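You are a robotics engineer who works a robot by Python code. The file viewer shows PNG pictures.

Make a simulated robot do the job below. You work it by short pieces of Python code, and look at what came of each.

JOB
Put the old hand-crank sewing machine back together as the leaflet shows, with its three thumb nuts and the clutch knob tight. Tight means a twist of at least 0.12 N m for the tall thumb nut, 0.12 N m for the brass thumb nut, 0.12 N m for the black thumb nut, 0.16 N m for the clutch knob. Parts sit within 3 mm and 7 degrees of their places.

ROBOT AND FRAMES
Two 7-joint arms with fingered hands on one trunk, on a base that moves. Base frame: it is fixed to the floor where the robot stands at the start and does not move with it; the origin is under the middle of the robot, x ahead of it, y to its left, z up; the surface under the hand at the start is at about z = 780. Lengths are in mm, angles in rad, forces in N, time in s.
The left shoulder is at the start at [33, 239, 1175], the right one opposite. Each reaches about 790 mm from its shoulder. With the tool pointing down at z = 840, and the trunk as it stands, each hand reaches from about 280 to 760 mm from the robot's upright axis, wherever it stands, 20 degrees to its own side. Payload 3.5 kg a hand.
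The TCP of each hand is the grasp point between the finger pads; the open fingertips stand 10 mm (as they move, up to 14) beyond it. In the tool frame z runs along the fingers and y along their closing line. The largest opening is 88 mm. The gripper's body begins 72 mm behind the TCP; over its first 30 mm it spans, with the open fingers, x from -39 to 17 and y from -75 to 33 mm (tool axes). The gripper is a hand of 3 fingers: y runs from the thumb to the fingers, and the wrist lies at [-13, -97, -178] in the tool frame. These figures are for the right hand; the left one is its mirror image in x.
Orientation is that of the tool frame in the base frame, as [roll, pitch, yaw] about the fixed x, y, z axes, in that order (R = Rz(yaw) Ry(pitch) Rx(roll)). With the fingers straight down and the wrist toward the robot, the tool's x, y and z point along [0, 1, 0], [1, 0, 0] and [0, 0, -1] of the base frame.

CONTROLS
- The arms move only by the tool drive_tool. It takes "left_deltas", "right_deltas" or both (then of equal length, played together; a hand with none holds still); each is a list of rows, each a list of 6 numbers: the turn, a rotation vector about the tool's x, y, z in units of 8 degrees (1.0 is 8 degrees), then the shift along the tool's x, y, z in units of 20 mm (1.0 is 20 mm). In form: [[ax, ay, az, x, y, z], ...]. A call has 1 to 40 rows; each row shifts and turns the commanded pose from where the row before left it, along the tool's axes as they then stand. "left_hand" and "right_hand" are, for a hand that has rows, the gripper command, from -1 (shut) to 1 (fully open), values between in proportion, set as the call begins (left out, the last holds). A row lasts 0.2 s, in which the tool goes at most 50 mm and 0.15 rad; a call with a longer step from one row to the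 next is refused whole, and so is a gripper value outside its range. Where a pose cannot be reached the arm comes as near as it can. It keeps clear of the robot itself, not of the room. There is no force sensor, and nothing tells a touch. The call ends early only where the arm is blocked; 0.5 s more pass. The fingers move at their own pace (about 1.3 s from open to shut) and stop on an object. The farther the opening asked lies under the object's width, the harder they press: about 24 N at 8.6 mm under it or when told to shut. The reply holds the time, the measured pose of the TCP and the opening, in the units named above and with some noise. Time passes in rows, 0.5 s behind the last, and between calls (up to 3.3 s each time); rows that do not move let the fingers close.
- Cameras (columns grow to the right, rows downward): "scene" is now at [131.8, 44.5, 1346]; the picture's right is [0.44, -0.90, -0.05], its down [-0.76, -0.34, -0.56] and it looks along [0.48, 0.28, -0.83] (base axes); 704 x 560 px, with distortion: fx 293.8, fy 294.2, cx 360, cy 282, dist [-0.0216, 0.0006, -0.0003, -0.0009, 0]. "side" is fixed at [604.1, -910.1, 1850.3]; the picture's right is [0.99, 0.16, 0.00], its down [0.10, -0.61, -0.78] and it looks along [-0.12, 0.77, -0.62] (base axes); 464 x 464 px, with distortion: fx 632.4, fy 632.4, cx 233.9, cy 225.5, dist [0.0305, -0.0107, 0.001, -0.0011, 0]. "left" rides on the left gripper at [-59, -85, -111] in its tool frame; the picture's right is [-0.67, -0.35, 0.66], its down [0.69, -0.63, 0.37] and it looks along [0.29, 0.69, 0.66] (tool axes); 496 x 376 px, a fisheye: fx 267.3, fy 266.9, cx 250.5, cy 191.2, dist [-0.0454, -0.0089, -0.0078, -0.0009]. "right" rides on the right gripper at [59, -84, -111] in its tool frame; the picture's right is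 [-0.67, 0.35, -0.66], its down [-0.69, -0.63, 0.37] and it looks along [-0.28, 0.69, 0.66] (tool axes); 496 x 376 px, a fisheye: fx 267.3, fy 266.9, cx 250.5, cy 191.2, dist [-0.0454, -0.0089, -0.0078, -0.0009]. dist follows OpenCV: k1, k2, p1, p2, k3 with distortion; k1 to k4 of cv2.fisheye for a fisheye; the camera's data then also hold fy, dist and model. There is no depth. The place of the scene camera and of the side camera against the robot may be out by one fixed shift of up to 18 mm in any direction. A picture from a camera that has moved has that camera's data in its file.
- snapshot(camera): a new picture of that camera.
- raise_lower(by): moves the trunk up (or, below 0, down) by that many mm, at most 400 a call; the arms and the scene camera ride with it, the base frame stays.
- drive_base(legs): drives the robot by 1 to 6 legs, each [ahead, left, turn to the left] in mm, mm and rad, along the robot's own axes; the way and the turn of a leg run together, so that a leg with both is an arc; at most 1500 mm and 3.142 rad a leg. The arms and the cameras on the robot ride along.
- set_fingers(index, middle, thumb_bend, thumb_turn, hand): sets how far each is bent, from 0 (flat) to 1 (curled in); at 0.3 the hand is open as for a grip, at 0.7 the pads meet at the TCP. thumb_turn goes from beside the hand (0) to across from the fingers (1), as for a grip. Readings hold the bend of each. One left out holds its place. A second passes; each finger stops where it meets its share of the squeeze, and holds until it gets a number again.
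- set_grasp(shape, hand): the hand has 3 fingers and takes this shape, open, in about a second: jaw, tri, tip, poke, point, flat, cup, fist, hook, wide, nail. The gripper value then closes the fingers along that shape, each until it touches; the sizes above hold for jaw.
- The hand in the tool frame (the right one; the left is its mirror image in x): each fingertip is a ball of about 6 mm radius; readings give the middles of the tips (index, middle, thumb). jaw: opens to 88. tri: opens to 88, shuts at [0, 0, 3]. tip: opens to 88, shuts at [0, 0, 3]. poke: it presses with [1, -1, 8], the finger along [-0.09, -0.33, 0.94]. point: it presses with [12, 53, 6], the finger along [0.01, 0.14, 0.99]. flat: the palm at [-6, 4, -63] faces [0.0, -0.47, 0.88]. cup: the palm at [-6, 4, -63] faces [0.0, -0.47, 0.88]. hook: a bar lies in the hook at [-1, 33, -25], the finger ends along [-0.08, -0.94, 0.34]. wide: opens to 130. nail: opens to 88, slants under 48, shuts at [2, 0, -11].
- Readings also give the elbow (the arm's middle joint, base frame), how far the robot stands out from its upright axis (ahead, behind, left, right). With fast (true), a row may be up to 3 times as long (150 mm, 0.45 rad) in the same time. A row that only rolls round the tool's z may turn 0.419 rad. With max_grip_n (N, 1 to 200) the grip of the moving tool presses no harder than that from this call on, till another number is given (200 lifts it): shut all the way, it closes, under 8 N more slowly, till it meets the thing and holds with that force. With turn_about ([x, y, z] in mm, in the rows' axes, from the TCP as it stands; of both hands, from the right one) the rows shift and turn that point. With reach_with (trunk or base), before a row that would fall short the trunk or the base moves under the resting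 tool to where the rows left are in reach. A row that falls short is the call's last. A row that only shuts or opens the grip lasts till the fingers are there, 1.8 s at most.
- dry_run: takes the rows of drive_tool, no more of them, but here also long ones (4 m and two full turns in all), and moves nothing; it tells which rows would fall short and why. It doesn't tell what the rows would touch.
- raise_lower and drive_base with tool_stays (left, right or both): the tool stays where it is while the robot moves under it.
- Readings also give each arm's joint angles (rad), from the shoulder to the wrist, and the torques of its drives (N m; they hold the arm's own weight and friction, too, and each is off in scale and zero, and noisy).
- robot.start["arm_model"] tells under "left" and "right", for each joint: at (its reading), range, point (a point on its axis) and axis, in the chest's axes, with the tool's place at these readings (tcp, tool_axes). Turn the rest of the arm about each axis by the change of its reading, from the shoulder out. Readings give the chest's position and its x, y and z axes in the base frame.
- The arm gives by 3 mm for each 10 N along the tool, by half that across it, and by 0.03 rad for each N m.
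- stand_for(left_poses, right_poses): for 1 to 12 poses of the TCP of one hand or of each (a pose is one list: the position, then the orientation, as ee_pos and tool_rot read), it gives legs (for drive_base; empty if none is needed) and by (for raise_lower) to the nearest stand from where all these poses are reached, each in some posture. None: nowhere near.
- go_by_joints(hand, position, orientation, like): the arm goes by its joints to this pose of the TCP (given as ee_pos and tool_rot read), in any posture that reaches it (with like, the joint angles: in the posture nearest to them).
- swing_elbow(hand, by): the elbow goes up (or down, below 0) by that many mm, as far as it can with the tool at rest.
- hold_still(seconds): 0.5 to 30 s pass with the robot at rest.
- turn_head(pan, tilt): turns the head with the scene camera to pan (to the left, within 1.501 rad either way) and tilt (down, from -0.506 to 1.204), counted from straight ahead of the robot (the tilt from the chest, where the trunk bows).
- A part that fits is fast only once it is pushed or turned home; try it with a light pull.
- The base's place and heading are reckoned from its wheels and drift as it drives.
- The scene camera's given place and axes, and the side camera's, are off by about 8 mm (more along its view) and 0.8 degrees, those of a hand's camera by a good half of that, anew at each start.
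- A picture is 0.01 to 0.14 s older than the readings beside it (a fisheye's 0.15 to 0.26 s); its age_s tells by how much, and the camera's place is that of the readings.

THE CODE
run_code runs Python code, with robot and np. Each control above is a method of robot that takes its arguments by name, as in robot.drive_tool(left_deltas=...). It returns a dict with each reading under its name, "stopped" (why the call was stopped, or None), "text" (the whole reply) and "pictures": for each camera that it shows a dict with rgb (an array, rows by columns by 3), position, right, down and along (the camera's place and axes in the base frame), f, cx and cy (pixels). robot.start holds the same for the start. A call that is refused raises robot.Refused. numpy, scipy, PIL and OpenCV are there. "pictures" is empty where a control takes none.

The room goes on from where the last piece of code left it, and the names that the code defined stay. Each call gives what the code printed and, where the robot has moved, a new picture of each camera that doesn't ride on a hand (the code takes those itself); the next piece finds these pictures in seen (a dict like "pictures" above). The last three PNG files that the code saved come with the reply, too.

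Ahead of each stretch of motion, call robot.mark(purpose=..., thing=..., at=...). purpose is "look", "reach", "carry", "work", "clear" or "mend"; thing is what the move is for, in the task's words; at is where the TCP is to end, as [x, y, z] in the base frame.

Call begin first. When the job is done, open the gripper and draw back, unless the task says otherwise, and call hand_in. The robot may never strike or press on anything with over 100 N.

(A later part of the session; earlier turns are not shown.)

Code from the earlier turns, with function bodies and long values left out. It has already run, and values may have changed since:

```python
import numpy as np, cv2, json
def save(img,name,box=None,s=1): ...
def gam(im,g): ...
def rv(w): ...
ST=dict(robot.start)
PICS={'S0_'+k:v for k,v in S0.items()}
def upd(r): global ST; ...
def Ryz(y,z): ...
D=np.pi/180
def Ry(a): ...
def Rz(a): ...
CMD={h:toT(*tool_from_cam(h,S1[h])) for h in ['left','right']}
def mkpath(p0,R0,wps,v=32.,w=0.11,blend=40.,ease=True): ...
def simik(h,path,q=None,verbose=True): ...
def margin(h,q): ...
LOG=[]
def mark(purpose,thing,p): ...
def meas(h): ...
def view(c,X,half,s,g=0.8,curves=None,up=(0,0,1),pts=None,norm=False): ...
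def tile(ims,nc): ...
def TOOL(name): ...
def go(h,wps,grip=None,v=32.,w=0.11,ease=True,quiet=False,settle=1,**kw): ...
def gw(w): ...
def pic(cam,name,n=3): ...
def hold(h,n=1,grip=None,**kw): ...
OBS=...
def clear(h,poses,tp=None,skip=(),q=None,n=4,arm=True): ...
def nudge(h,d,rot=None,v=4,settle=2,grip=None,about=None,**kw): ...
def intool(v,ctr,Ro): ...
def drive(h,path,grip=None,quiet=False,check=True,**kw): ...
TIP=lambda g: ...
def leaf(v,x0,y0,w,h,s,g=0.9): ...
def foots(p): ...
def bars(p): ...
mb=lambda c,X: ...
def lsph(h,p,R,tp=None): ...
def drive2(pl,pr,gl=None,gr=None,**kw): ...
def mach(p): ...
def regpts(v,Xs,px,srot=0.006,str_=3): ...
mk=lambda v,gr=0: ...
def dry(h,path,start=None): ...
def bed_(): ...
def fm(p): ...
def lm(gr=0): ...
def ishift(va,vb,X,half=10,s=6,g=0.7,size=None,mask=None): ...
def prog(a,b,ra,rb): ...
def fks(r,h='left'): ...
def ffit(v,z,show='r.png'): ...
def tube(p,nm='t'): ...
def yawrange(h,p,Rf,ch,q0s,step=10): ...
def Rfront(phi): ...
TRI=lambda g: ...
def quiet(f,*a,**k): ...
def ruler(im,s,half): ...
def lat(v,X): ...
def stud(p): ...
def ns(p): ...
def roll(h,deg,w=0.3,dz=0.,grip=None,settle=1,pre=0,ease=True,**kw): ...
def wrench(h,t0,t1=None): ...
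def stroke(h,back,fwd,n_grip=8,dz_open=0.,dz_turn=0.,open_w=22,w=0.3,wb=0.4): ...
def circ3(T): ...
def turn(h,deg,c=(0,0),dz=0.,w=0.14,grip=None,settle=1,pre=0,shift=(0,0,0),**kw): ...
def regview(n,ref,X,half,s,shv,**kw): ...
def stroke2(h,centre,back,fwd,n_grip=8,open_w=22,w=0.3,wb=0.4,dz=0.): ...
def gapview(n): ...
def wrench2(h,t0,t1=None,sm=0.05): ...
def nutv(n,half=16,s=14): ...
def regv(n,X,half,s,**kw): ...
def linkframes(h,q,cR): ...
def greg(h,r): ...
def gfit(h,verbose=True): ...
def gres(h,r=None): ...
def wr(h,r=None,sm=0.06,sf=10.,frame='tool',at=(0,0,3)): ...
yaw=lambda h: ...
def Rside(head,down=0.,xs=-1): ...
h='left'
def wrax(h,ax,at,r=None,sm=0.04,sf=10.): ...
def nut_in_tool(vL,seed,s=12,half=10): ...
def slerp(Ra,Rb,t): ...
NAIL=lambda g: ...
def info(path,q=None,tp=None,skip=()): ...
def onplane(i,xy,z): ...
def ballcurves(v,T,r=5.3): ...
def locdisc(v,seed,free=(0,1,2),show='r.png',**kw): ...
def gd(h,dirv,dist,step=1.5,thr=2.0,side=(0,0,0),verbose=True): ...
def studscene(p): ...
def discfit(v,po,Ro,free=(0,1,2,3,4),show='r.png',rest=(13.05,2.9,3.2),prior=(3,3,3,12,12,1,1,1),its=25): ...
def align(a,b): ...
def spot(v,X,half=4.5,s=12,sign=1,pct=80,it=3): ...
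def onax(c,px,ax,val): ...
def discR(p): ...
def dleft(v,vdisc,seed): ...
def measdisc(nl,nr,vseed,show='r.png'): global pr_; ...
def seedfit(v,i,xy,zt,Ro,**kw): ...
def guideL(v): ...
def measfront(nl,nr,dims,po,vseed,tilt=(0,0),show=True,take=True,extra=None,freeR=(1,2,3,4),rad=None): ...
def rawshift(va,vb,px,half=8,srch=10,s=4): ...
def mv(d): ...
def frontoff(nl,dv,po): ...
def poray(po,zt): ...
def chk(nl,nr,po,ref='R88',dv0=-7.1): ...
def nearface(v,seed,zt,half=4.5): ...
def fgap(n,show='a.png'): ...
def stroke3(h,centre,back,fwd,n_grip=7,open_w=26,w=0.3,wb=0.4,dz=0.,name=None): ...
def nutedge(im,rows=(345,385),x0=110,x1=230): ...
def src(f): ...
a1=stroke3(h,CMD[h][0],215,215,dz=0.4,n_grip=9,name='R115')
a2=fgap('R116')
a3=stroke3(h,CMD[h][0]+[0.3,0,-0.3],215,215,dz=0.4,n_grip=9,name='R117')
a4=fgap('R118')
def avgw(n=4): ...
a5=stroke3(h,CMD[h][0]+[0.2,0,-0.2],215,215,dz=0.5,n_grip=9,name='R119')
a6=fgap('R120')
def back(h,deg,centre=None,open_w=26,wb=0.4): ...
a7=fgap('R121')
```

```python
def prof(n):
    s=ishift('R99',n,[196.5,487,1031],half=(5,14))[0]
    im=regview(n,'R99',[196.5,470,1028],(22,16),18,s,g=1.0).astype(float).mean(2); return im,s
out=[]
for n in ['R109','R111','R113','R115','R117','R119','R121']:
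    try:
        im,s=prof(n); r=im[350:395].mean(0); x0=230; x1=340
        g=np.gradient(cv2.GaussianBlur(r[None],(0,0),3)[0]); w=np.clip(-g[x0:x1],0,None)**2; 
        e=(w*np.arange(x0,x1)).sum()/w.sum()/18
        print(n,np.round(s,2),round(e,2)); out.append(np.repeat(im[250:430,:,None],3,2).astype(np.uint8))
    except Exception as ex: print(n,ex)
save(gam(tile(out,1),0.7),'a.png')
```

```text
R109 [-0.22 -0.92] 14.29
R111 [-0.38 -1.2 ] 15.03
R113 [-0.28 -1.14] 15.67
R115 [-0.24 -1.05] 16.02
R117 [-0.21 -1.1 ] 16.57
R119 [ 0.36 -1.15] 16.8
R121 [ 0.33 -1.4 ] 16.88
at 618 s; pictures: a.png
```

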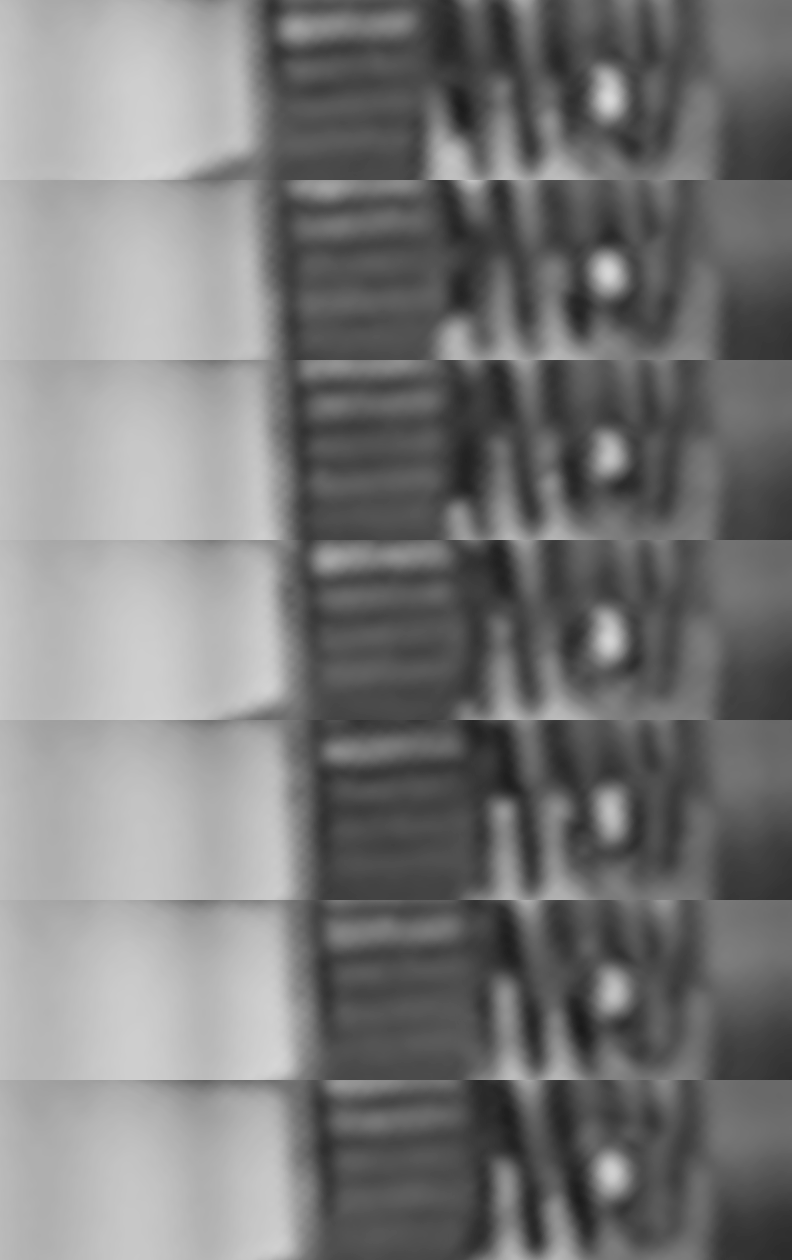

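```python
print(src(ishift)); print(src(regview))
save(PICS['R121']['rgb'],'b.png',s=2)
out=[]
for n in ['R111','R113','R115','R117','R119','R121']:
    ss=[ishift('R99',n,X,half=hf)[0] for X,hf in [([235,510,1045],(16,12)),([144,530,1085],(14,14)),([160,505,1055],(14,10))]]
    s=np.mean(ss,0)
    im=regview(n,'R99',[196.5,470,1028],(26,16),18,s,g=1.0).astype(float).mean(2); r=im[350:395].mean(0); x0=230+72; x1=340+72
    g=np.gradient(cv2.GaussianBlur(r[None],(0,0),3)[0]); w=np.clip(-g[x0:x1],0,None)**2
    print(n,np.round(ss,2).tolist(),round((w*np.arange(x0,x1)).sum()/w.sum()/18,2)); out.append(np.repeat(im[250:430,:,None],3,2).astype(np.uint8))
save(gam(tile(out,1),0.7),'a.png')
```

```text
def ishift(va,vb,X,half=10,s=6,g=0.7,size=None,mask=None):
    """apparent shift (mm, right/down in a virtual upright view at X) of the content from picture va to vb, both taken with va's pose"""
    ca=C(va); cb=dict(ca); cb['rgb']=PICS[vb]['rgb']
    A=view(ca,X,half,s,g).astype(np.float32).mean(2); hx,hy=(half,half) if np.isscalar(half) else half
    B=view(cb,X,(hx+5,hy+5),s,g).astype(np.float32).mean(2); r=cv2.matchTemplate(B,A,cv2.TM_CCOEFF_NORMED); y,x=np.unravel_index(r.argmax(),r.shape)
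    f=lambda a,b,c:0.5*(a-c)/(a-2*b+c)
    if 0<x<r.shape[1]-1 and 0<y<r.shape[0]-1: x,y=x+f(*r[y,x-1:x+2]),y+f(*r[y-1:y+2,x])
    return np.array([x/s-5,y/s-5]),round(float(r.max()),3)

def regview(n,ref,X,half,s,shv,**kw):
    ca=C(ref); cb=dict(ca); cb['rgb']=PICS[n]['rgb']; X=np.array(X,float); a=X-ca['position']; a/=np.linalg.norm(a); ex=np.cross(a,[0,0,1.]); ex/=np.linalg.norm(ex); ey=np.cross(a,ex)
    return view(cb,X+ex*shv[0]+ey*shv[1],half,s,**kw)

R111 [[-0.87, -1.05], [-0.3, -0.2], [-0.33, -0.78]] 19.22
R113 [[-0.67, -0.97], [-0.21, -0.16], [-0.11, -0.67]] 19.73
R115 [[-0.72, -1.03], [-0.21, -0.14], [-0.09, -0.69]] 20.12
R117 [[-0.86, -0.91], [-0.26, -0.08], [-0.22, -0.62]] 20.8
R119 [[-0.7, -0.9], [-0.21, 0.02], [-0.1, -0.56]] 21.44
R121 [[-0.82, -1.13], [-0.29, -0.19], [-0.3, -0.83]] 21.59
at 618 s; pictures: b.png, a.png
```

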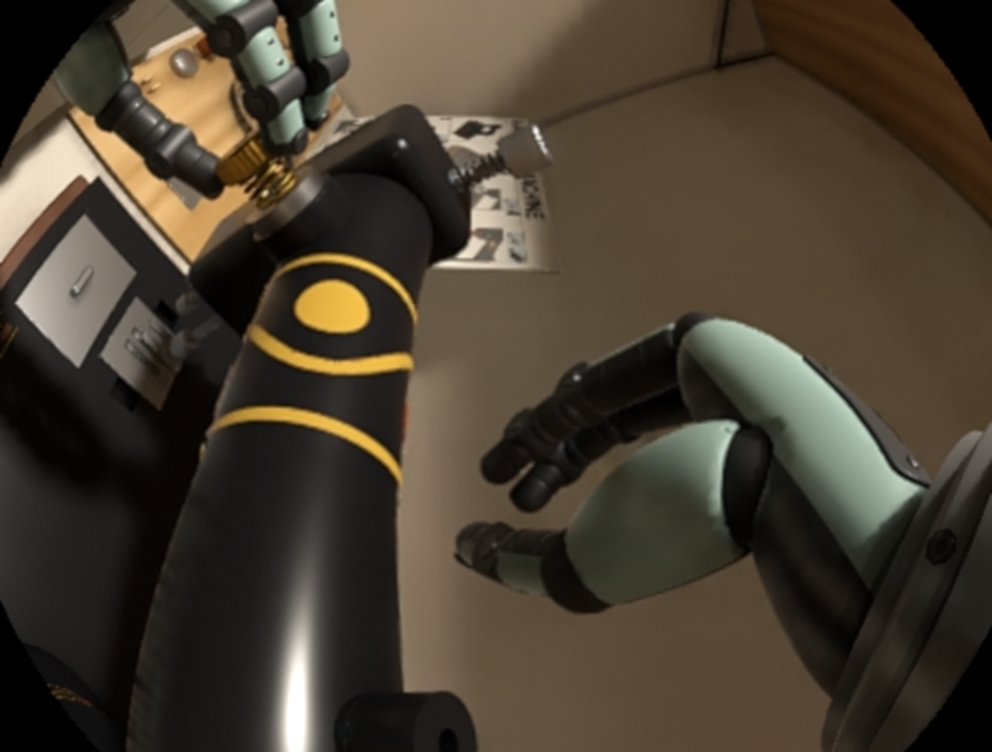

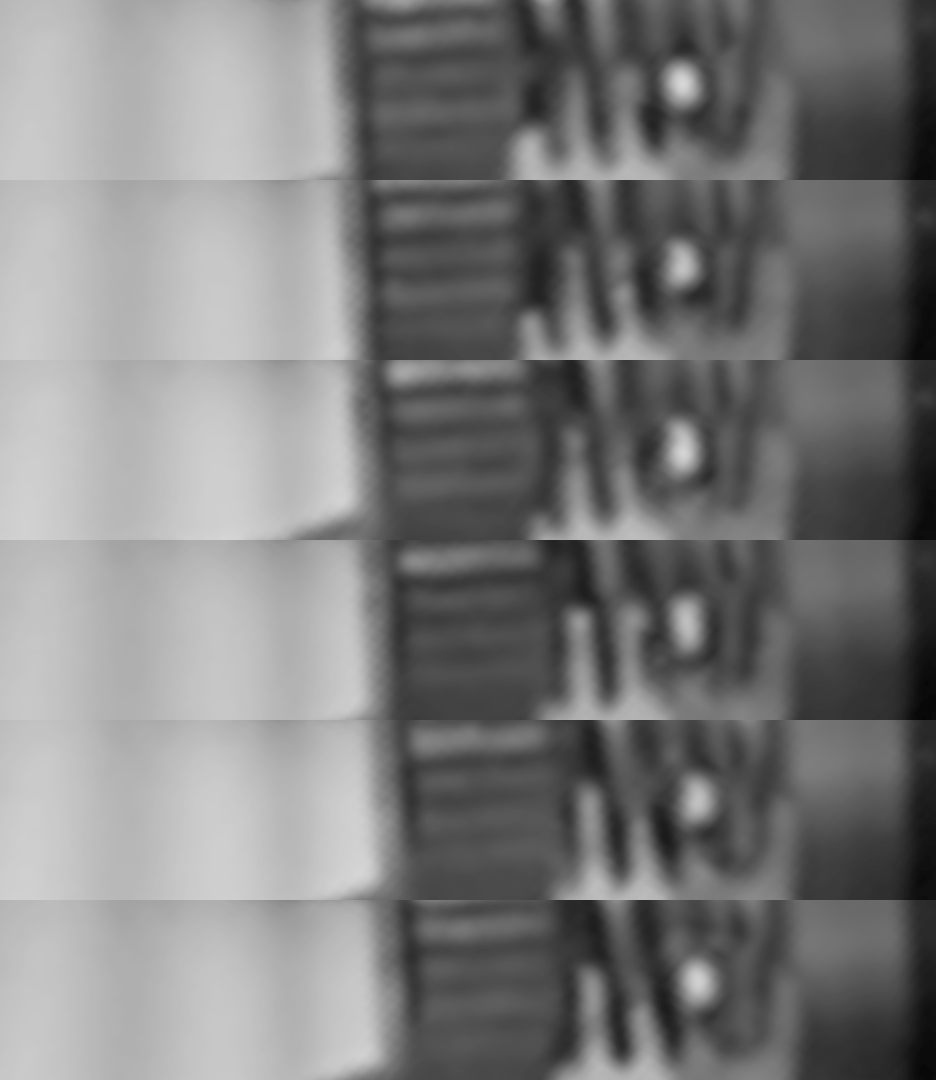

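```python
print(CMD[h],ST['left_joint angles'])
NB=np.array([196.8,469.0,1024.8])
def Rtopn(th,tilt=12,ys=1):
    z=np.array([0,np.sin(tilt*D),-np.cos(tilt*D)]); return Ry(th*D)@Ryz(np.array([ys*1.,0,0]),z)
print(list(OBS))
p0,R0=CMD[h]
for ys in (1,):
  for th0 in (-50,-35,-20):
    for tilt in (12,):
        Ra=Rtopn(th0,tilt,ys); pa=NB-Ra[:,2]*1.7
        path=mkpath(p0,R0,[(p0+[0,-30,0],R0)])
        path+=mkpath(*path[-1],[(pa-Ra[:,2]*45+[0,-20,0],slerp(R0,Ra,0.85)),(pa-Ra[:,2]*25,Ra),(pa,Ra,8)],w=0.14)
        for t in np.linspace(0,40,6)[1:]:
            R=Rtopn(th0+t,tilt,ys); path.append((NB-R[:,2]*3.5,R))
        print(ys,th0,tilt); info(path,tp=TIP(45))
print([ (r['clock'],np.round(c[0],1).tolist(),r['left_fingertips']) for hh,c,r in LOG if hh=='left' and 380<r['clock']<440][-14:])
```

```text
(array([ 197.346,  466.013, 1024.495]), array([[-0.985,  0.174, -0.015],
       [-0.014,  0.004,  1.   ],
       [ 0.174,  0.985, -0.001]])) [0.752, 0.108, -1.288, 1.641, -1.066, -1.672, 1.887]
['head', 'arm', 'pillar', 'guide', 'tenstud', 'tenboss', 'topstud', 'pbar', 'nbar', 'pinlo', 'pinhi', 'bed', 'wood', 'tray', 'table', 'leaflet', 'wallL', 'wallB', 'wheel', 'crank', 'spool', 'spin', 'casing', 'handle', 'srib']
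1 -50 12
23 ok True [ 2.12  0.64 -1.96  1.79 -0.9   0.17  2.54] mg 0.30 (row 9, q4) min|q6| 0.02 elb [-159.  353. 1333.]
clear: [('guide', (2.0, 'thumb', 17)), ('tenstud', (13.3, 'thumb', 22)), ('tenboss', (16.0, 'index', 17)), ('head', (16.8, 'palm', 17))] | IK fail [] q end [ 2.121  0.645 -1.963  1.789 -0.903  0.165  2.544] mg 0.30
1 -35 12
24 ok True [ 2.48  0.34 -2.33  1.66  0.22  0.33  1.66] mg 0.24 (row 23, q3) min|q6| 0.01 elb [ -50.  300. 1398.]
clear: [('guide', (3.2, 'thumb', 18)), ('tenstud', (13.2, 'thumb', 23)), ('tenboss', (16.0, 'index', 18)), ('head', (20.1, 'thumb', 18))] | IK fail [] q end [ 2.483  0.338 -2.327  1.66   0.22   0.334  1.655] mg 0.24
1 -20 12
25 ok True [ 2.65  0.05 -2.52  1.49  0.24  0.64  1.67] mg 0.03 (row 22, q3) min|q6| 0.03 elb [  33.  253. 1395.]
clear: [('guide', (6.8, 'thumb', 19)), ('tenstud', (13.2, 'thumb', 24)), ('tenboss', (16.1, 'index', 19)), ('head', (20.2, 'thumb', 19))] | IK fail [] q end [ 2.649  0.047 -2.524  1.487  0.24   0.638  1.674] mg 0.03
[(413.3, [142.4, 533.7, 1090.2], [[-0.7, 11.1, 1.7], [7.0, -1.0, -49.0], [-1.7, -12.1, 3.1]]), (414.2, [142.6, 533.9, 1090.2], [[-0.7, 11.1, 1.7], [7.0, -1.0, -49.0], [-1.7, -12.1, 3.1]]), (415.2, [142.8, 534.1, 1090.2], [[-0.7, 11.1, 1.7], [7.0, -1.0, -49.0], [-0.1, -10.9, 2.2]]), (415.8, [143.1, 534.3, 1090.2], [[-0.7, 11.1, 1.7], [7.0, -1.0, -49.0], [-0.1, -10.9, 2.2]]), (416.7, [143.3, 534.4, 1090.2], [[-0.7, 11.1, 1.7], [7.0, -1.0, -49.0], [-0.1, -10.9, 2.2]]), (418.2, [143.3, 534.4, 1090.2], [[-0.8, 24.7, 3.7], [7.0, -3.2, -40.3], [0.1, -25.8, 2.3]]), (419.5, [133.2, 553.4, 1108.7], [[-0.8, 24.7, 3.7], [7.0, -3.2, -40.3], [0.1, -25.8, 2.3]]), (426.2, [-38.7, 359.2, 798.0], [[-0.7, 24.5, -12.0], [7.0, -3.2, -40.3], [-0.7, -25.1, -11.5]]), (427.4, [-39.8, 363.2, 786.0], [[-0.7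, 24.5, -12.0], [7.0, -3.2, -40.3], [-0.7, -25.1, -11.5]]), (428.1, [-39.5, 362.7, 784.5], [[-0.7, 24.5, -12.0], [7.0, -3.2, -40.3], [-0.7, -25.1, -11.5]]), (428.4, [-39.5, 362.7, 783.0], [[-1.2, 24.0, -11.2], [7.0, -3.2, -40.3], [-0.7, -25.1, -11.5]]), (430.1, [-39.5, 362.7, 783.3], [[-1.5, 14.1, -10.6], [7.1, -2.7, -43.4], [-2.0, -18.3, -10.7]]), (431.2, [-39.5, 362.7, 811.3], [[-1.5, 14.1, -10.6], [7.4, -3.0, -47.9], [-2.0, -18.3, -10.7]]), (436.8, [199.3, 461.9, 1026.4], [[-3.0, 1.8, -10.4], [6.8, -1.9, -47.5], [-1.7, -6.6, -12.3]])]
at 618 s; pictures: none, as the robot has not moved
```

```python
def planside(th0,tilt,ys,span=40,pr=False):
    Ra=Rtopn(th0,tilt,ys); pa=NB-Ra[:,2]*1.7
    path=mkpath(p0,R0,[(p0+[0,-30,0],R0)])
    path+=mkpath(*path[-1],[(pa-Ra[:,2]*45+[0,-20,0],slerp(R0,Ra,0.85)),(pa-Ra[:,2]*25,Ra),(pa,Ra,8)],w=0.14); n=len(path)
    for t in np.linspace(0,span,6)[1:]:
        R=Rtopn(th0+t,tilt,ys); path.append((NB-R[:,2]*3.5,R))
    s=simik(h,path,verbose=False); mg=np.array([margin(h,o[0]) for o in s])
    if all(o[1] for o in s) and mg.min()>0.05:
        print(ys,th0,tilt,'rows',len(path),'mg %.2f'%mg.min(),'q6 range',np.round([s[n-1][0][5],s[-1][0][5]],2),'min|q6| %.2f'%min(abs(o[0][5]) for o in s),s[n-1][0].round(2),s[-1][0].round(2))
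        clear(h,path,tp=TIP(45),n=3)
    return path
for ys in (1,-1):
    for th0 in range(-180,180,20): planside(th0,12,ys)
```

```text
1 -40 12 rows 23 mg 0.26 q6 range [0.05 0.24] min|q6| 0.00 [ 1.43  0.81 -1.42  1.86 -0.29  0.05  1.53] [ 2.37  0.46 -2.21  1.71 -0.04  0.24  1.86]
clear: [('guide', (2.7, 'thumb', 17)), ('tenstud', (13.2, 'thumb', 21)), ('tenboss', (16.0, 'index', 17))] | IK fail [] q end [ 2.374  0.456 -2.209  1.709 -0.044  0.242  1.858] mg 0.26
1 0 12 rows 26 mg 0.25 q6 range [-1.23 -1.81] min|q6| 1.22 [ 1.5   0.54 -1.1   1.71  1.72 -1.23  0.17] [ 1.9   0.18 -1.4   1.21  2.18 -1.81  0.28]
clear: [('guide', (10.1, 'thumb', 20)), ('tenstud', (13.2, 'thumb', 25)), ('tenboss', (16.0, 'thumb', 20))] | IK fail [] q end [ 1.9    0.18  -1.4    1.212  2.179 -1.809  0.282] mg 0.25
1 20 12 rows 28 mg 0.24 q6 range [-2.14 -2.56] min|q6| 1.50 [ 1.37  0.15 -0.75  1.49  1.77 -2.14  0.41] [ 1.77 -0.16 -1.11  0.79  2.16 -2.56  0.51]
clear: [('tenstud', (13.2, 'thumb', 26)), ('guide', (14.7, 'thumb', 22)), ('tenboss', (16.0, 'thumb', 22))] | IK fail [] q end [ 1.773 -0.161 -1.108  0.79   2.158 -2.556  0.511] mg 0.24
-1 -180 12 rows 26 mg 0.46 q6 range [-1.76 -1.14] min|q6| 1.14 [ 1.12  0.21 -1.68  1.12 -1.43 -1.76  0.88] [ 1.53  0.57 -2.01  1.68 -1.32 -1.14  0.38]
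clear: [('wood', (-51.3, 'wrist', 16)), ('bed', (-43.9, 'wrist', 20)), ('table', (-25.7, 'wrist', 13))] | IK fail [] q end [ 1.528  0.574 -2.006  1.682 -1.325 -1.136  0.377] mg 0.46
-1 -160 12 rows 28 mg 0.41 q6 range [-1.46 -0.85] min|q6| 0.85 [ 1.32  0.42 -1.87  1.44 -1.38 -1.46  0.6 ] [ 1.8   0.64 -2.15  1.85 -1.2  -0.85  0.22]
clear: [('bed', (-32.2, 'camera', 13)), ('wood', (-21.3, 'wrist', 16)), ('table', (0.3, 'wrist', 13))] | IK fail [] q end [ 1.801  0.639 -2.153  1.854 -1.204 -0.845  0.223] mg 0.41
-1 -140 12 rows 29 mg 0.30 q6 range [-1.16 -0.54] min|q6| 0.54 [ 1.55  0.56 -2.03  1.68 -1.3  -1.16  0.38] [ 2.08  0.62 -2.27  1.94 -1.12 -0.54  0.16]
clear: [('bed', (-22.4, 'camera', 11)), ('wood', (-4.3, 'camera', 10)), ('guide', (2.2, 'thumb', 22))] | IK fail [] q end [ 2.085  0.616 -2.27   1.94  -1.124 -0.539  0.162] mg 0.30
-1 -120 12 rows 31 mg 0.26 q6 range [-0.85 -0.06] min|q6| 0.06 [ 1.81  0.63 -2.16  1.85 -1.2  -0.85  0.23] [ 2.24  0.6  -2.22  1.93 -1.44 -0.06  0.35]
clear: [('bed', (-9.8, 'camera', 10)), ('wood', (7.0, 'camera', 9)), ('guide', (8.7, 'thumb', 25))] | IK fail [] q end [ 2.243  0.597 -2.222  1.932 -1.443 -0.063  0.348] mg 0.26
-1 -100 12 rows 33 mg 0.26 q6 range [-0.55  0.58] min|q6| 0.18 [ 2.09  0.61 -2.28  1.94 -1.12 -0.55  0.17] [ 2.23  0.57 -2.01  1.83 -1.32  0.58 -0.1 ]
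clear: [('bed', (2.3, 'camera', 10)), ('guide', (6.8, 'index', 32)), ('tenstud', (13.3, 'thumb', 27))] | IK fail [] q end [ 2.232  0.574 -2.01   1.829 -1.323  0.583 -0.095] mg 0.26
-1 160 12 rows 24 mg 0.10 q6 range [-2.12 -1.4 ] min|q6| 1.40 [ 0.98 -0.11 -1.38  0.66 -1.45 -2.12  1.33] [ 1.27  0.44 -1.81  1.43 -1.46 -1.4   0.59]
clear: [('wood', (-57.3, 'wrist', 16)), ('bed', (-43.8, 'wrist', 18)), ('table', (-34.3, 'wrist', 12))] | IK fail [] q end [ 1.27   0.435 -1.809  1.434 -1.461 -1.396  0.588] mg 0.10
at 618 s; pictures: none, as the robot has not moved
```

```python
Ra=Rtopn(-4,12,1); pa=NB-Ra[:,2]*1.7
mark('reach','brass thumb nut',pa)
go(h,[(p0+[0,-28,0],R0)],settle=0,quiet=True)
upd(robot.set_grasp(shape='tip',hand='left'))
path=mkpath(*CMD[h],[(pa-Ra[:,2]*45+[0,-20,0],slerp(R0,Ra,0.85)),(pa-Ra[:,2]*28,Ra),(pa-Ra[:,2]*6,Ra,8)],w=0.14); path+=[path[-1]]
info(path,tp=TIP(45)); print(dry(h,path))
drive(h,path,grip=gw(30))
print(ST['left_fingertips'],wr(h,frame='table'))
a=fgap('R122'); pic('left','L159')
p,R=TOOL('L159'); T=np.array(ST['left_fingertips'])[[0,2]]@R.T+p
save(tile([view('R122',NB,28,10,g=0.7),view('L159',NB,28,10,g=0.7,curves=ballcurves('L159',T),pts=[NB])],2),'a.png')
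```

```text
19 ok True [ 1.58  0.62 -1.22  1.75  1.73 -1.02  0.13] mg 0.24 (row 7, q4) min|q6| 1.01 elb [-193.  380. 1192.]
clear: [('guide', (12.2, 'thumb', 17)), ('tenstud', (13.7, 'thumb', 17)), ('tenboss', (17.3, 'index', 17)), ('head', (21.7, 'thumb', 18))] | IK fail [] q end [ 1.576  0.617 -1.216  1.752  1.73  -1.019  0.13 ] mg 0.24
every row is in reach
left t 623.7 pos [ 196.129  466.876 1033.2  ] err [-0.146 -0.523  0.887] rot err deg [ 0.008 -0.181  0.201] w 31.0 q [1.555, 0.606, -1.178, 1.77, 1.709, -1.066, 0.168] elb [-196.  383. 1185.] chest z 1178.5
[[0.1, 20.6, 2.7], [7.7, -3.9, -40.1], [0.5, -21.1, 3.4]] (array([-1.4, -0.8,  1.4]), array([0.003, 0.015, 0.004]), 0.061)
at 624 s; pictures: scene, side, a.png
```

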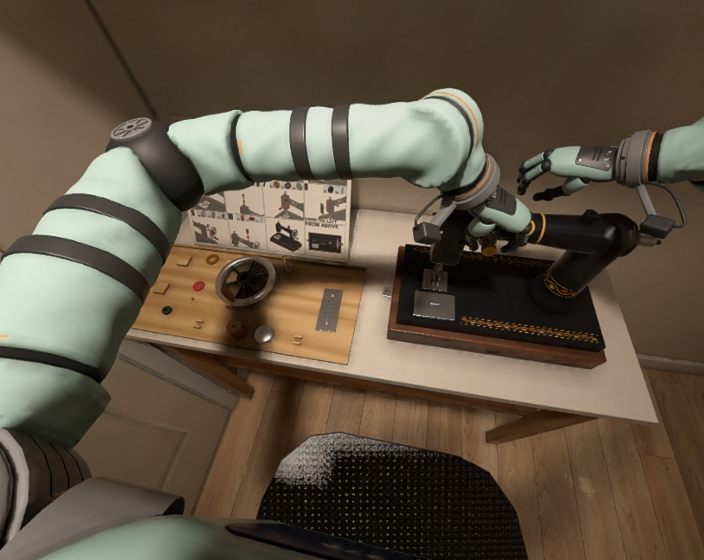

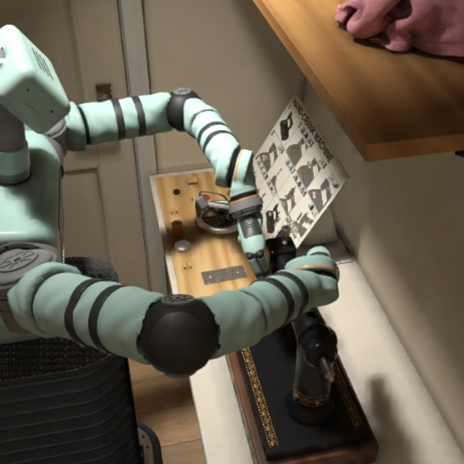

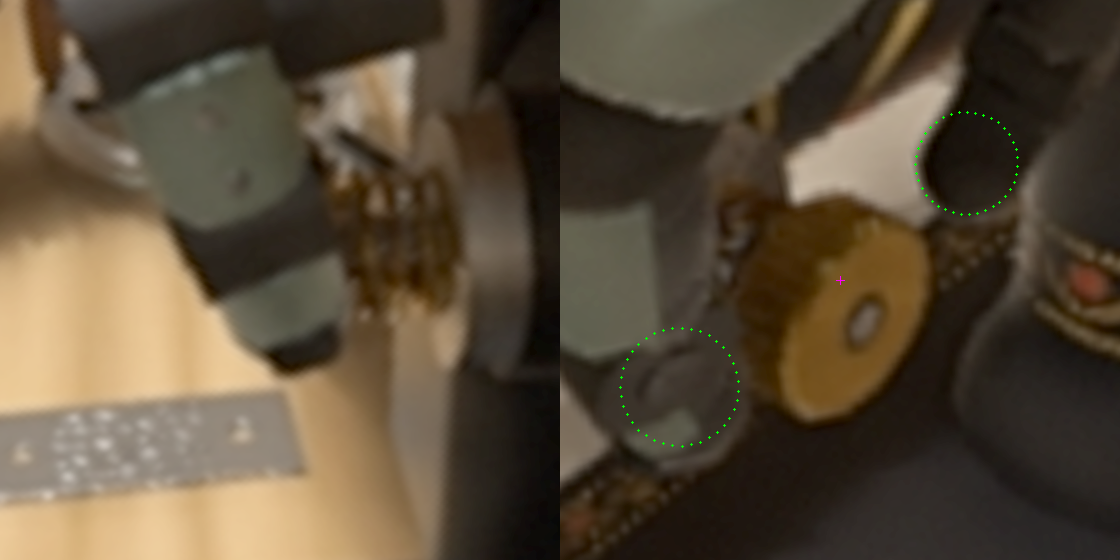

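```python
Rn=Ryz(np.array([1.,0,0]),np.array([0,1.,0]))
po,Ro=intool('L159',NB+[0,0,-2.5],Rn); print(po)
pf,Rf=discfit('L159',po,Ro,free=(0,1,2),rest=(10.5,8.3,2.0))
p,R=TOOL('L159'); print('nut by cam',p+R@pf, 'via CMD',CMD[h][0]+CMD[h][1]@pf, 'via meas',meas(h)[0]+meas(h)[1]@pf)
# the index fingertip as the right camera sees it
pm,Rm=meas(h); Tm=np.array(ST['left_fingertips'])[[0,2]]@Rm.T+pm; print(Tm)
an=np.linspace(0,2*np.pi,60); cv=[np.c_[196.5+10.5*np.cos(an),np.full(60,vv),1025+10.5*np.sin(an)] for vv in (465.6,473.9)]
save(tile([view('R122',NB,22,12,g=0.6,curves=ballcurves('R122',Tm)+cv),view('R121',NB,22,12,g=0.6,curves=cv)],2),'a.png')
```

```text
[0.251 1.831 9.635]
L159 in tool [0.5 0.7 9.8] axis [0.978 0.002 0.207] tilt x,y deg [78.   0.1]
nut by cam [ 195.632  469.254 1022.126] via CMD [ 197.587  469.906 1022.92 ] via meas [ 197.462  469.389 1023.811]
[[ 216.863  467.608 1032.089]
 [ 175.316  468.    1028.449]]
at 624 s; pictures: r.png, a.png
```

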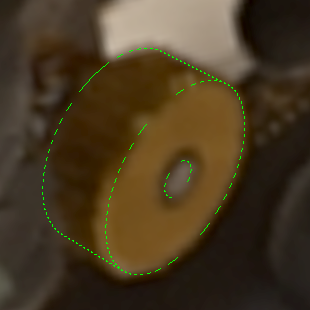

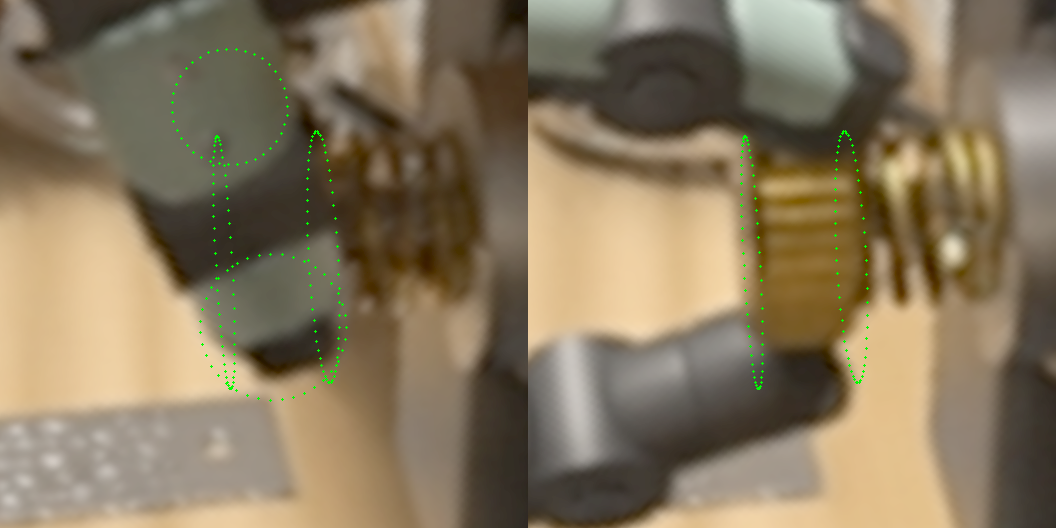

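```python
p,R=CMD[h]
nudge(h,R@np.array([0.5,0.7,7.7]),v=4,settle=1)
pic('left','L160'); pf,Rf=discfit('L160',pf-[0.5,0.7,7.7],Ro,free=(0,1,2),rest=(10.5,8.3,2.0)); print(ST['left_fingertips'],CMD[h][0])
```

```text
left t 624.4 pos [ 196.093  467.637 1024.8  ] err [-1.398 -1.852 -0.153] rot err deg [ 0.063 -0.068  0.11 ] w 31.0 q [1.541, 0.597, -1.183, 1.759, 1.695, -1.056, 0.157] elb [-196.  379. 1177.] chest z 1178.5
L160 in tool [-0.9 -1.6  1.2] axis [0.978 0.002 0.207] tilt x,y deg [78.   0.1]
[[0.1, 20.6, 2.7], [7.7, -3.9, -40.1], [0.5, -21.1, 3.4]] [ 197.491  469.489 1024.953]
at 624 s; pictures: scene, side, r.png
```

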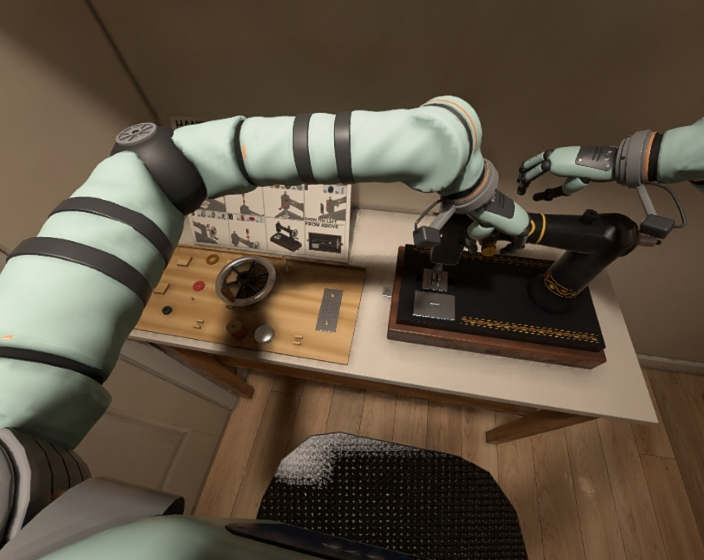

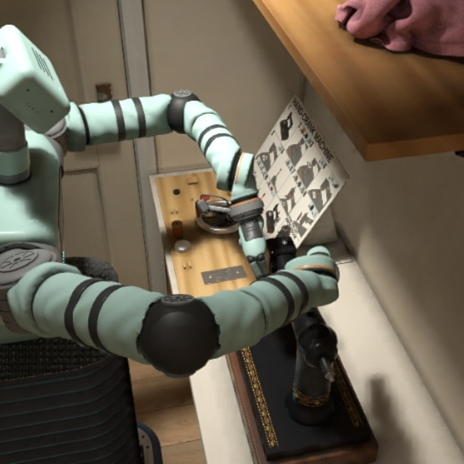

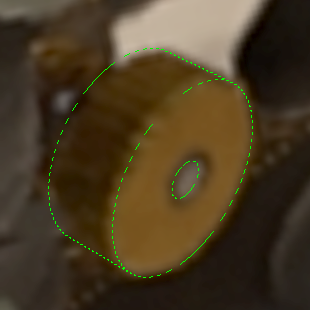

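```python
a=fgap('R123')
pm,Rm=meas(h); Tm=np.array(ST['left_fingertips'])[[0,2]]@Rm.T+pm
p,R=TOOL('L160'); T=np.array(ST['left_fingertips'])[[0,2]]@R.T+p
save(tile([view('R123',NB,22,12,g=0.6,curves=ballcurves('R123',Tm)+cv),view('L160',p,26,10,g=0.6,curves=ballcurves('L160',T),pts=[T.mean(0),p+R@pf])],2),'a.png')
for fr in [(0,1,2,5),(0,1,2,5,6)]: discfit('L160',pf,Ro,free=fr,rest=(10.5,8.3,2.0))
```

```text
L160 in tool [ 0.2 -0.   3.5] axis [0.978 0.002 0.207] tilt x,y deg [78.   0.1]
L160 in tool [-1.3 -1.5  1.4] axis [0.978 0.002 0.207] tilt x,y deg [78.   0.1]
at 624 s; pictures: a.png, r.png
```

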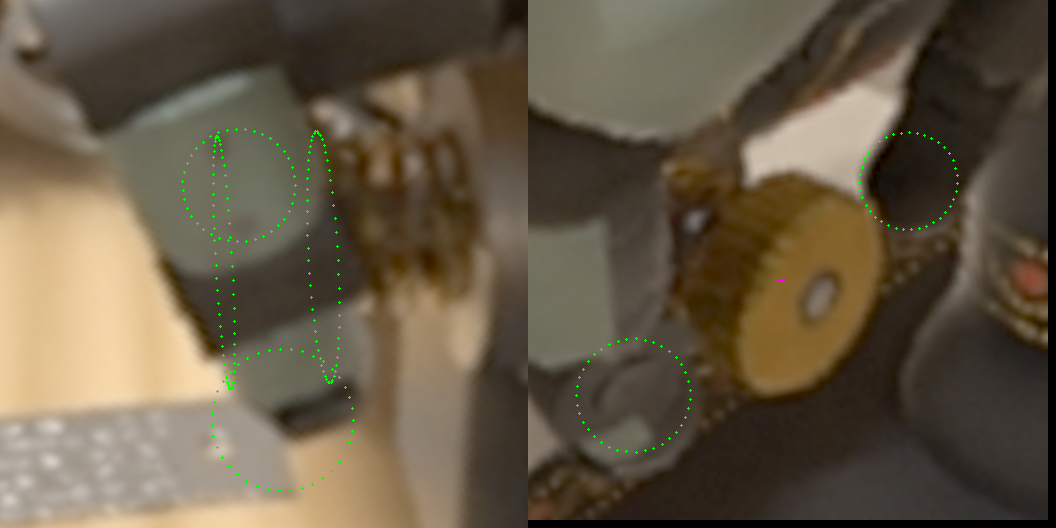

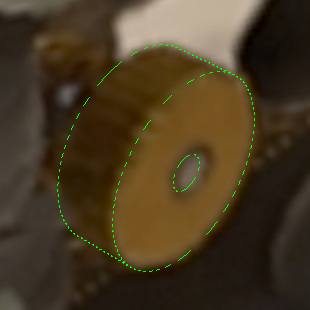

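```python
for hh,c,r in LOG:
    if hh=='left' and 400<r['clock']<419:
        print(r['clock'],c[0].round(1),'head %.0f'%(np.arctan2(c[1][1,2],c[1][0,2])/D),r['left_fingertips'][0],r['left_fingertips'][2],wr('left',r,frame='tool',sm=0.3))
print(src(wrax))
```

```text
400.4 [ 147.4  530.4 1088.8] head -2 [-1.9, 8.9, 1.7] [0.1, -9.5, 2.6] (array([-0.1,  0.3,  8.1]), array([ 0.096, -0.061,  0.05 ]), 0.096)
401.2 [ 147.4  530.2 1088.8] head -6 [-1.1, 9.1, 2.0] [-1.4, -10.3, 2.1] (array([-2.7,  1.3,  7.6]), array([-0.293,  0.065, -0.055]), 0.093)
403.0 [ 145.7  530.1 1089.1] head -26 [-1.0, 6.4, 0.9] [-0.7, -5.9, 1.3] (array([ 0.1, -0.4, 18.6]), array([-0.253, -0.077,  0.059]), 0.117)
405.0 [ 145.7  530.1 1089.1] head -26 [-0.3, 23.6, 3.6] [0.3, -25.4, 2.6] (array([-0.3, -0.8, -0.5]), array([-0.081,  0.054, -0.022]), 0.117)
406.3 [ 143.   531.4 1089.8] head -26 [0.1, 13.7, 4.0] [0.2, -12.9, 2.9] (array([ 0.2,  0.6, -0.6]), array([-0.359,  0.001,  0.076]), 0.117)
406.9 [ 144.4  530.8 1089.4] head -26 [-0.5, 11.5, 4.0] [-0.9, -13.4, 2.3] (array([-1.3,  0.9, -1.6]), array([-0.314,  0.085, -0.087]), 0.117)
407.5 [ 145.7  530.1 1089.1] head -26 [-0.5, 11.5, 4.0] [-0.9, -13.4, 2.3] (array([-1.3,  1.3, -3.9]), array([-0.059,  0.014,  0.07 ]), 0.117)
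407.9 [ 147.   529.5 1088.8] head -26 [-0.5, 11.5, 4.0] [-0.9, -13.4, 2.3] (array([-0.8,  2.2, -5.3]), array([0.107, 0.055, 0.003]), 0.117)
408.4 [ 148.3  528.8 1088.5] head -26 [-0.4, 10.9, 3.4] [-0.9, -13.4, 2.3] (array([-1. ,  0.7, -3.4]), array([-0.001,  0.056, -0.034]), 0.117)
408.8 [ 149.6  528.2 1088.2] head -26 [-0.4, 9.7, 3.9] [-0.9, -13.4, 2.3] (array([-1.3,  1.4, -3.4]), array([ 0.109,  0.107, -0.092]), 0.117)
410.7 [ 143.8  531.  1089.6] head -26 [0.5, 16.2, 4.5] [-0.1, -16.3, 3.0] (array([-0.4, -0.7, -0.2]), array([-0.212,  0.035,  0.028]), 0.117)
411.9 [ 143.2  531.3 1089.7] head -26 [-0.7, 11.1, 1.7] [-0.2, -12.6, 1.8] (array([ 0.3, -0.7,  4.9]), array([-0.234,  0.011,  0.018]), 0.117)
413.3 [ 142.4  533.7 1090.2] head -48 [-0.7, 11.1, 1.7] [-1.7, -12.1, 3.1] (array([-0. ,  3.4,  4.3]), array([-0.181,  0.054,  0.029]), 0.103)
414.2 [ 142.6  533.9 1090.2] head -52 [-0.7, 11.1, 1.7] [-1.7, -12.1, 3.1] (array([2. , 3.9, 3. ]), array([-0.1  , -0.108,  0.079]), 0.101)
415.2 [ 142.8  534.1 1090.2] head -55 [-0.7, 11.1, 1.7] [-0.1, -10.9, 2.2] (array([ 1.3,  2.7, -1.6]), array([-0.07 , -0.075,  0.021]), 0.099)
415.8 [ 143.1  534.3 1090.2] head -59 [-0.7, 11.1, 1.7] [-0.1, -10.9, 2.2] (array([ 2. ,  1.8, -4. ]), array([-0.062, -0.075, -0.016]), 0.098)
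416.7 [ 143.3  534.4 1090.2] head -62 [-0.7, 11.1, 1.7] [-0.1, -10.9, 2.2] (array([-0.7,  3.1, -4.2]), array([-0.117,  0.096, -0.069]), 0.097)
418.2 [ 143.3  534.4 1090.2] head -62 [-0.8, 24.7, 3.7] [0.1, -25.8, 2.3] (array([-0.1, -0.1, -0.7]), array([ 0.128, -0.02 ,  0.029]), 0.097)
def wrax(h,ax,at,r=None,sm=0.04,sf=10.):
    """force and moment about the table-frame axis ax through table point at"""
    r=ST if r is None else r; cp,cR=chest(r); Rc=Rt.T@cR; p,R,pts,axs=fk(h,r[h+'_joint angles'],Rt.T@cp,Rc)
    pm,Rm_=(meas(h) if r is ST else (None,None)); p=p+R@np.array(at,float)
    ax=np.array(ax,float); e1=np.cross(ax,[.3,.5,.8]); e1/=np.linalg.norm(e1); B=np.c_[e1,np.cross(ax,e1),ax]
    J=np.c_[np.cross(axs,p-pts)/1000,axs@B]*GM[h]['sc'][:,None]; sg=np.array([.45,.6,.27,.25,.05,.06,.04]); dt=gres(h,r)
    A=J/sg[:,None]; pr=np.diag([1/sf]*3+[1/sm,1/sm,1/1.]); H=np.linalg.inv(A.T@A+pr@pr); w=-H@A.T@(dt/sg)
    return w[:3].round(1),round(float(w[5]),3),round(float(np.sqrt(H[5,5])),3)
at 624 s; pictures: none, as the robot has not moved
```

```python
def wa(ax=(0,1,0),n=3):
    out=[wrax(h,ax,(0,0,2))]
    for i in range(n-1):
        upd(robot.hold_still(seconds=0.5)); out.append(wrax(h,ax,(0,0,2)))
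    return np.mean([o[0] for o in out],0).round(1),[o[1] for o in out],out[0][2]
def sidetw(deg,ctr,ax,back=0.,n=4,settle=1):
    p,R=CMD[h]; path=[]
    for k in range(1,n+1):
        Q=rv(np.array(ax,float)*deg*D*k/n); path.append((ctr+Q@(p-ctr-R[:,2]*back*min(1,2*k/n)),Q@R))
    drive(h,path+[path[-1]]*settle,quiet=True)
print('free',wrax(h,(0,1,0),(0,0,2)))
mark('work','brass thumb nut',CMD[h][0])
ctr=CMD[h][0]+CMD[h][1]@np.array([-0.5,-0.7,2.0])
hold(h,3,grip=-1,max_grip_n=200,quiet=True); print('shut',ST['left_fingertips'],wrax(h,(0,1,0),(0,0,2)),wr(h))
pic('left','L161',n=1)
sidetw(22,ctr,(0,1,0),back=1.2); print('22',ST['left_fingertips'],wrax(h,(0,1,0),(0,0,2)),wr(h))
pic('left','L162'); a=fgap('R124')
save(tile([view(n,TOOL(n)[0],26,10,g=0.6) for n in ('L161','L162')],2),'a.png')
```

```text
free (array([ 0. , -0.4,  0. ]), 0.088, 0.222)
shut [[-1.0, 11.8, 3.2], [6.8, -2.0, -49.2], [0.6, -14.1, 1.8]] (array([  1.8,   1.1, -10.9]), 0.115, 0.222) (array([-1.2,  0.5, 11. ]), array([ 0.006, -0.007,  0.019]), 0.061)
22 [[0.3, 12.0, 2.6], [6.8, -2.0, -49.2], [-0.9, -13.8, 1.9]] (array([  0.5,   0.5, -14.1]), 0.006, 0.236) (array([-2.1,  4.8, 13.1]), array([-0.006, -0.03 ,  0.07 ]), 0.059)
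at 628 s; pictures: scene, side, a.png
```

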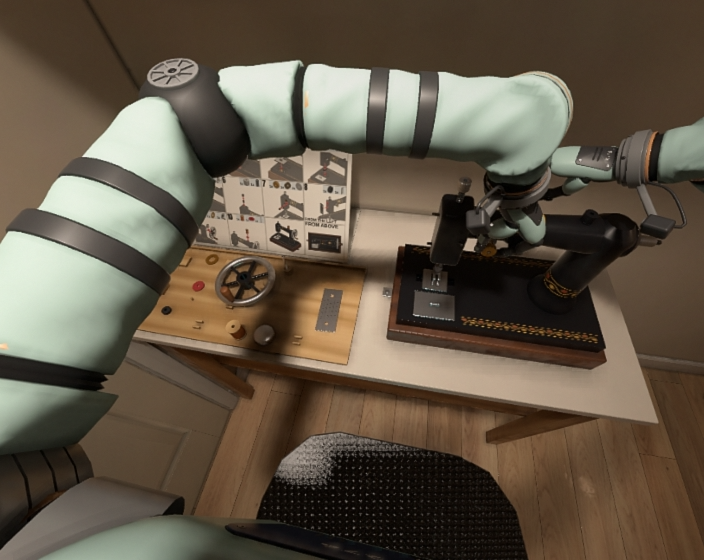

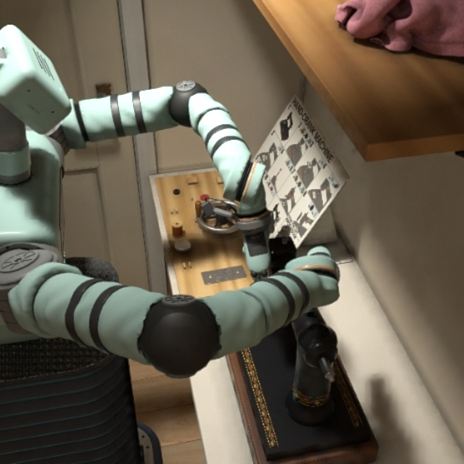

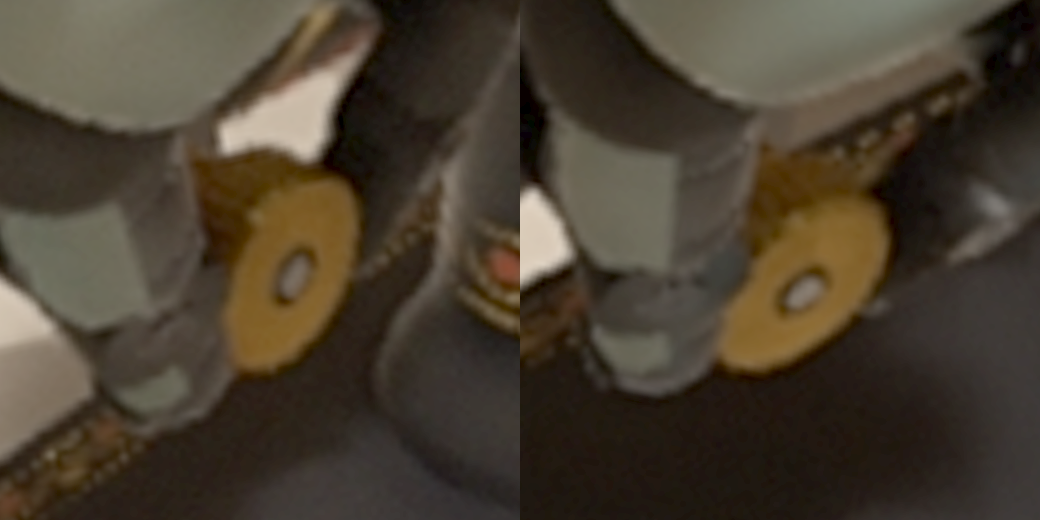

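```python
for k in range(2):
    sidetw(9,ctr,(0,1,0),back=1.2,n=2); print(k,ST['left_fingertips'],wrax(h,(0,1,0),(0,0,2)),wr(h),ST['left_joint angles'])
    pic('left','L%d'%(163+k))
a=fgap('R125')
save(tile([view(n,TOOL(n)[0],26,10,g=0.6) for n in ('L161','L162','L163','L164')],2),'a.png')
save(tile([view(n,NB+[0,8,0],22,12,g=0.6) for n in ('R121','R123','R124','R125')],2),'b.png')
```

```text
0 [[0.3, 12.0, 2.6], [6.8, -2.0, -49.2], [-0.1, -14.0, 2.3]] (array([-0.9,  0.9, -6.2]), 0.039, 0.235) (array([-0.4,  1.9,  6. ]), array([-0.003,  0.031,  0.024]), 0.058) [1.873, 0.339, -1.395, 1.429, 2.066, -1.525, 0.257]
1 [[0.3, 12.0, 2.6], [6.8, -2.0, -49.2], [-0.1, -14.0, 2.3]] (array([-3.7,  2.1, -5.9]), -0.252, 0.231) (array([0.8, 1.5, 6.7]), array([-0.015, -0.   , -0.011]), 0.057) [1.939, 0.237, -1.45, 1.295, 2.178, -1.665, 0.264]
at 630 s; pictures: scene, side, a.png, b.png
```

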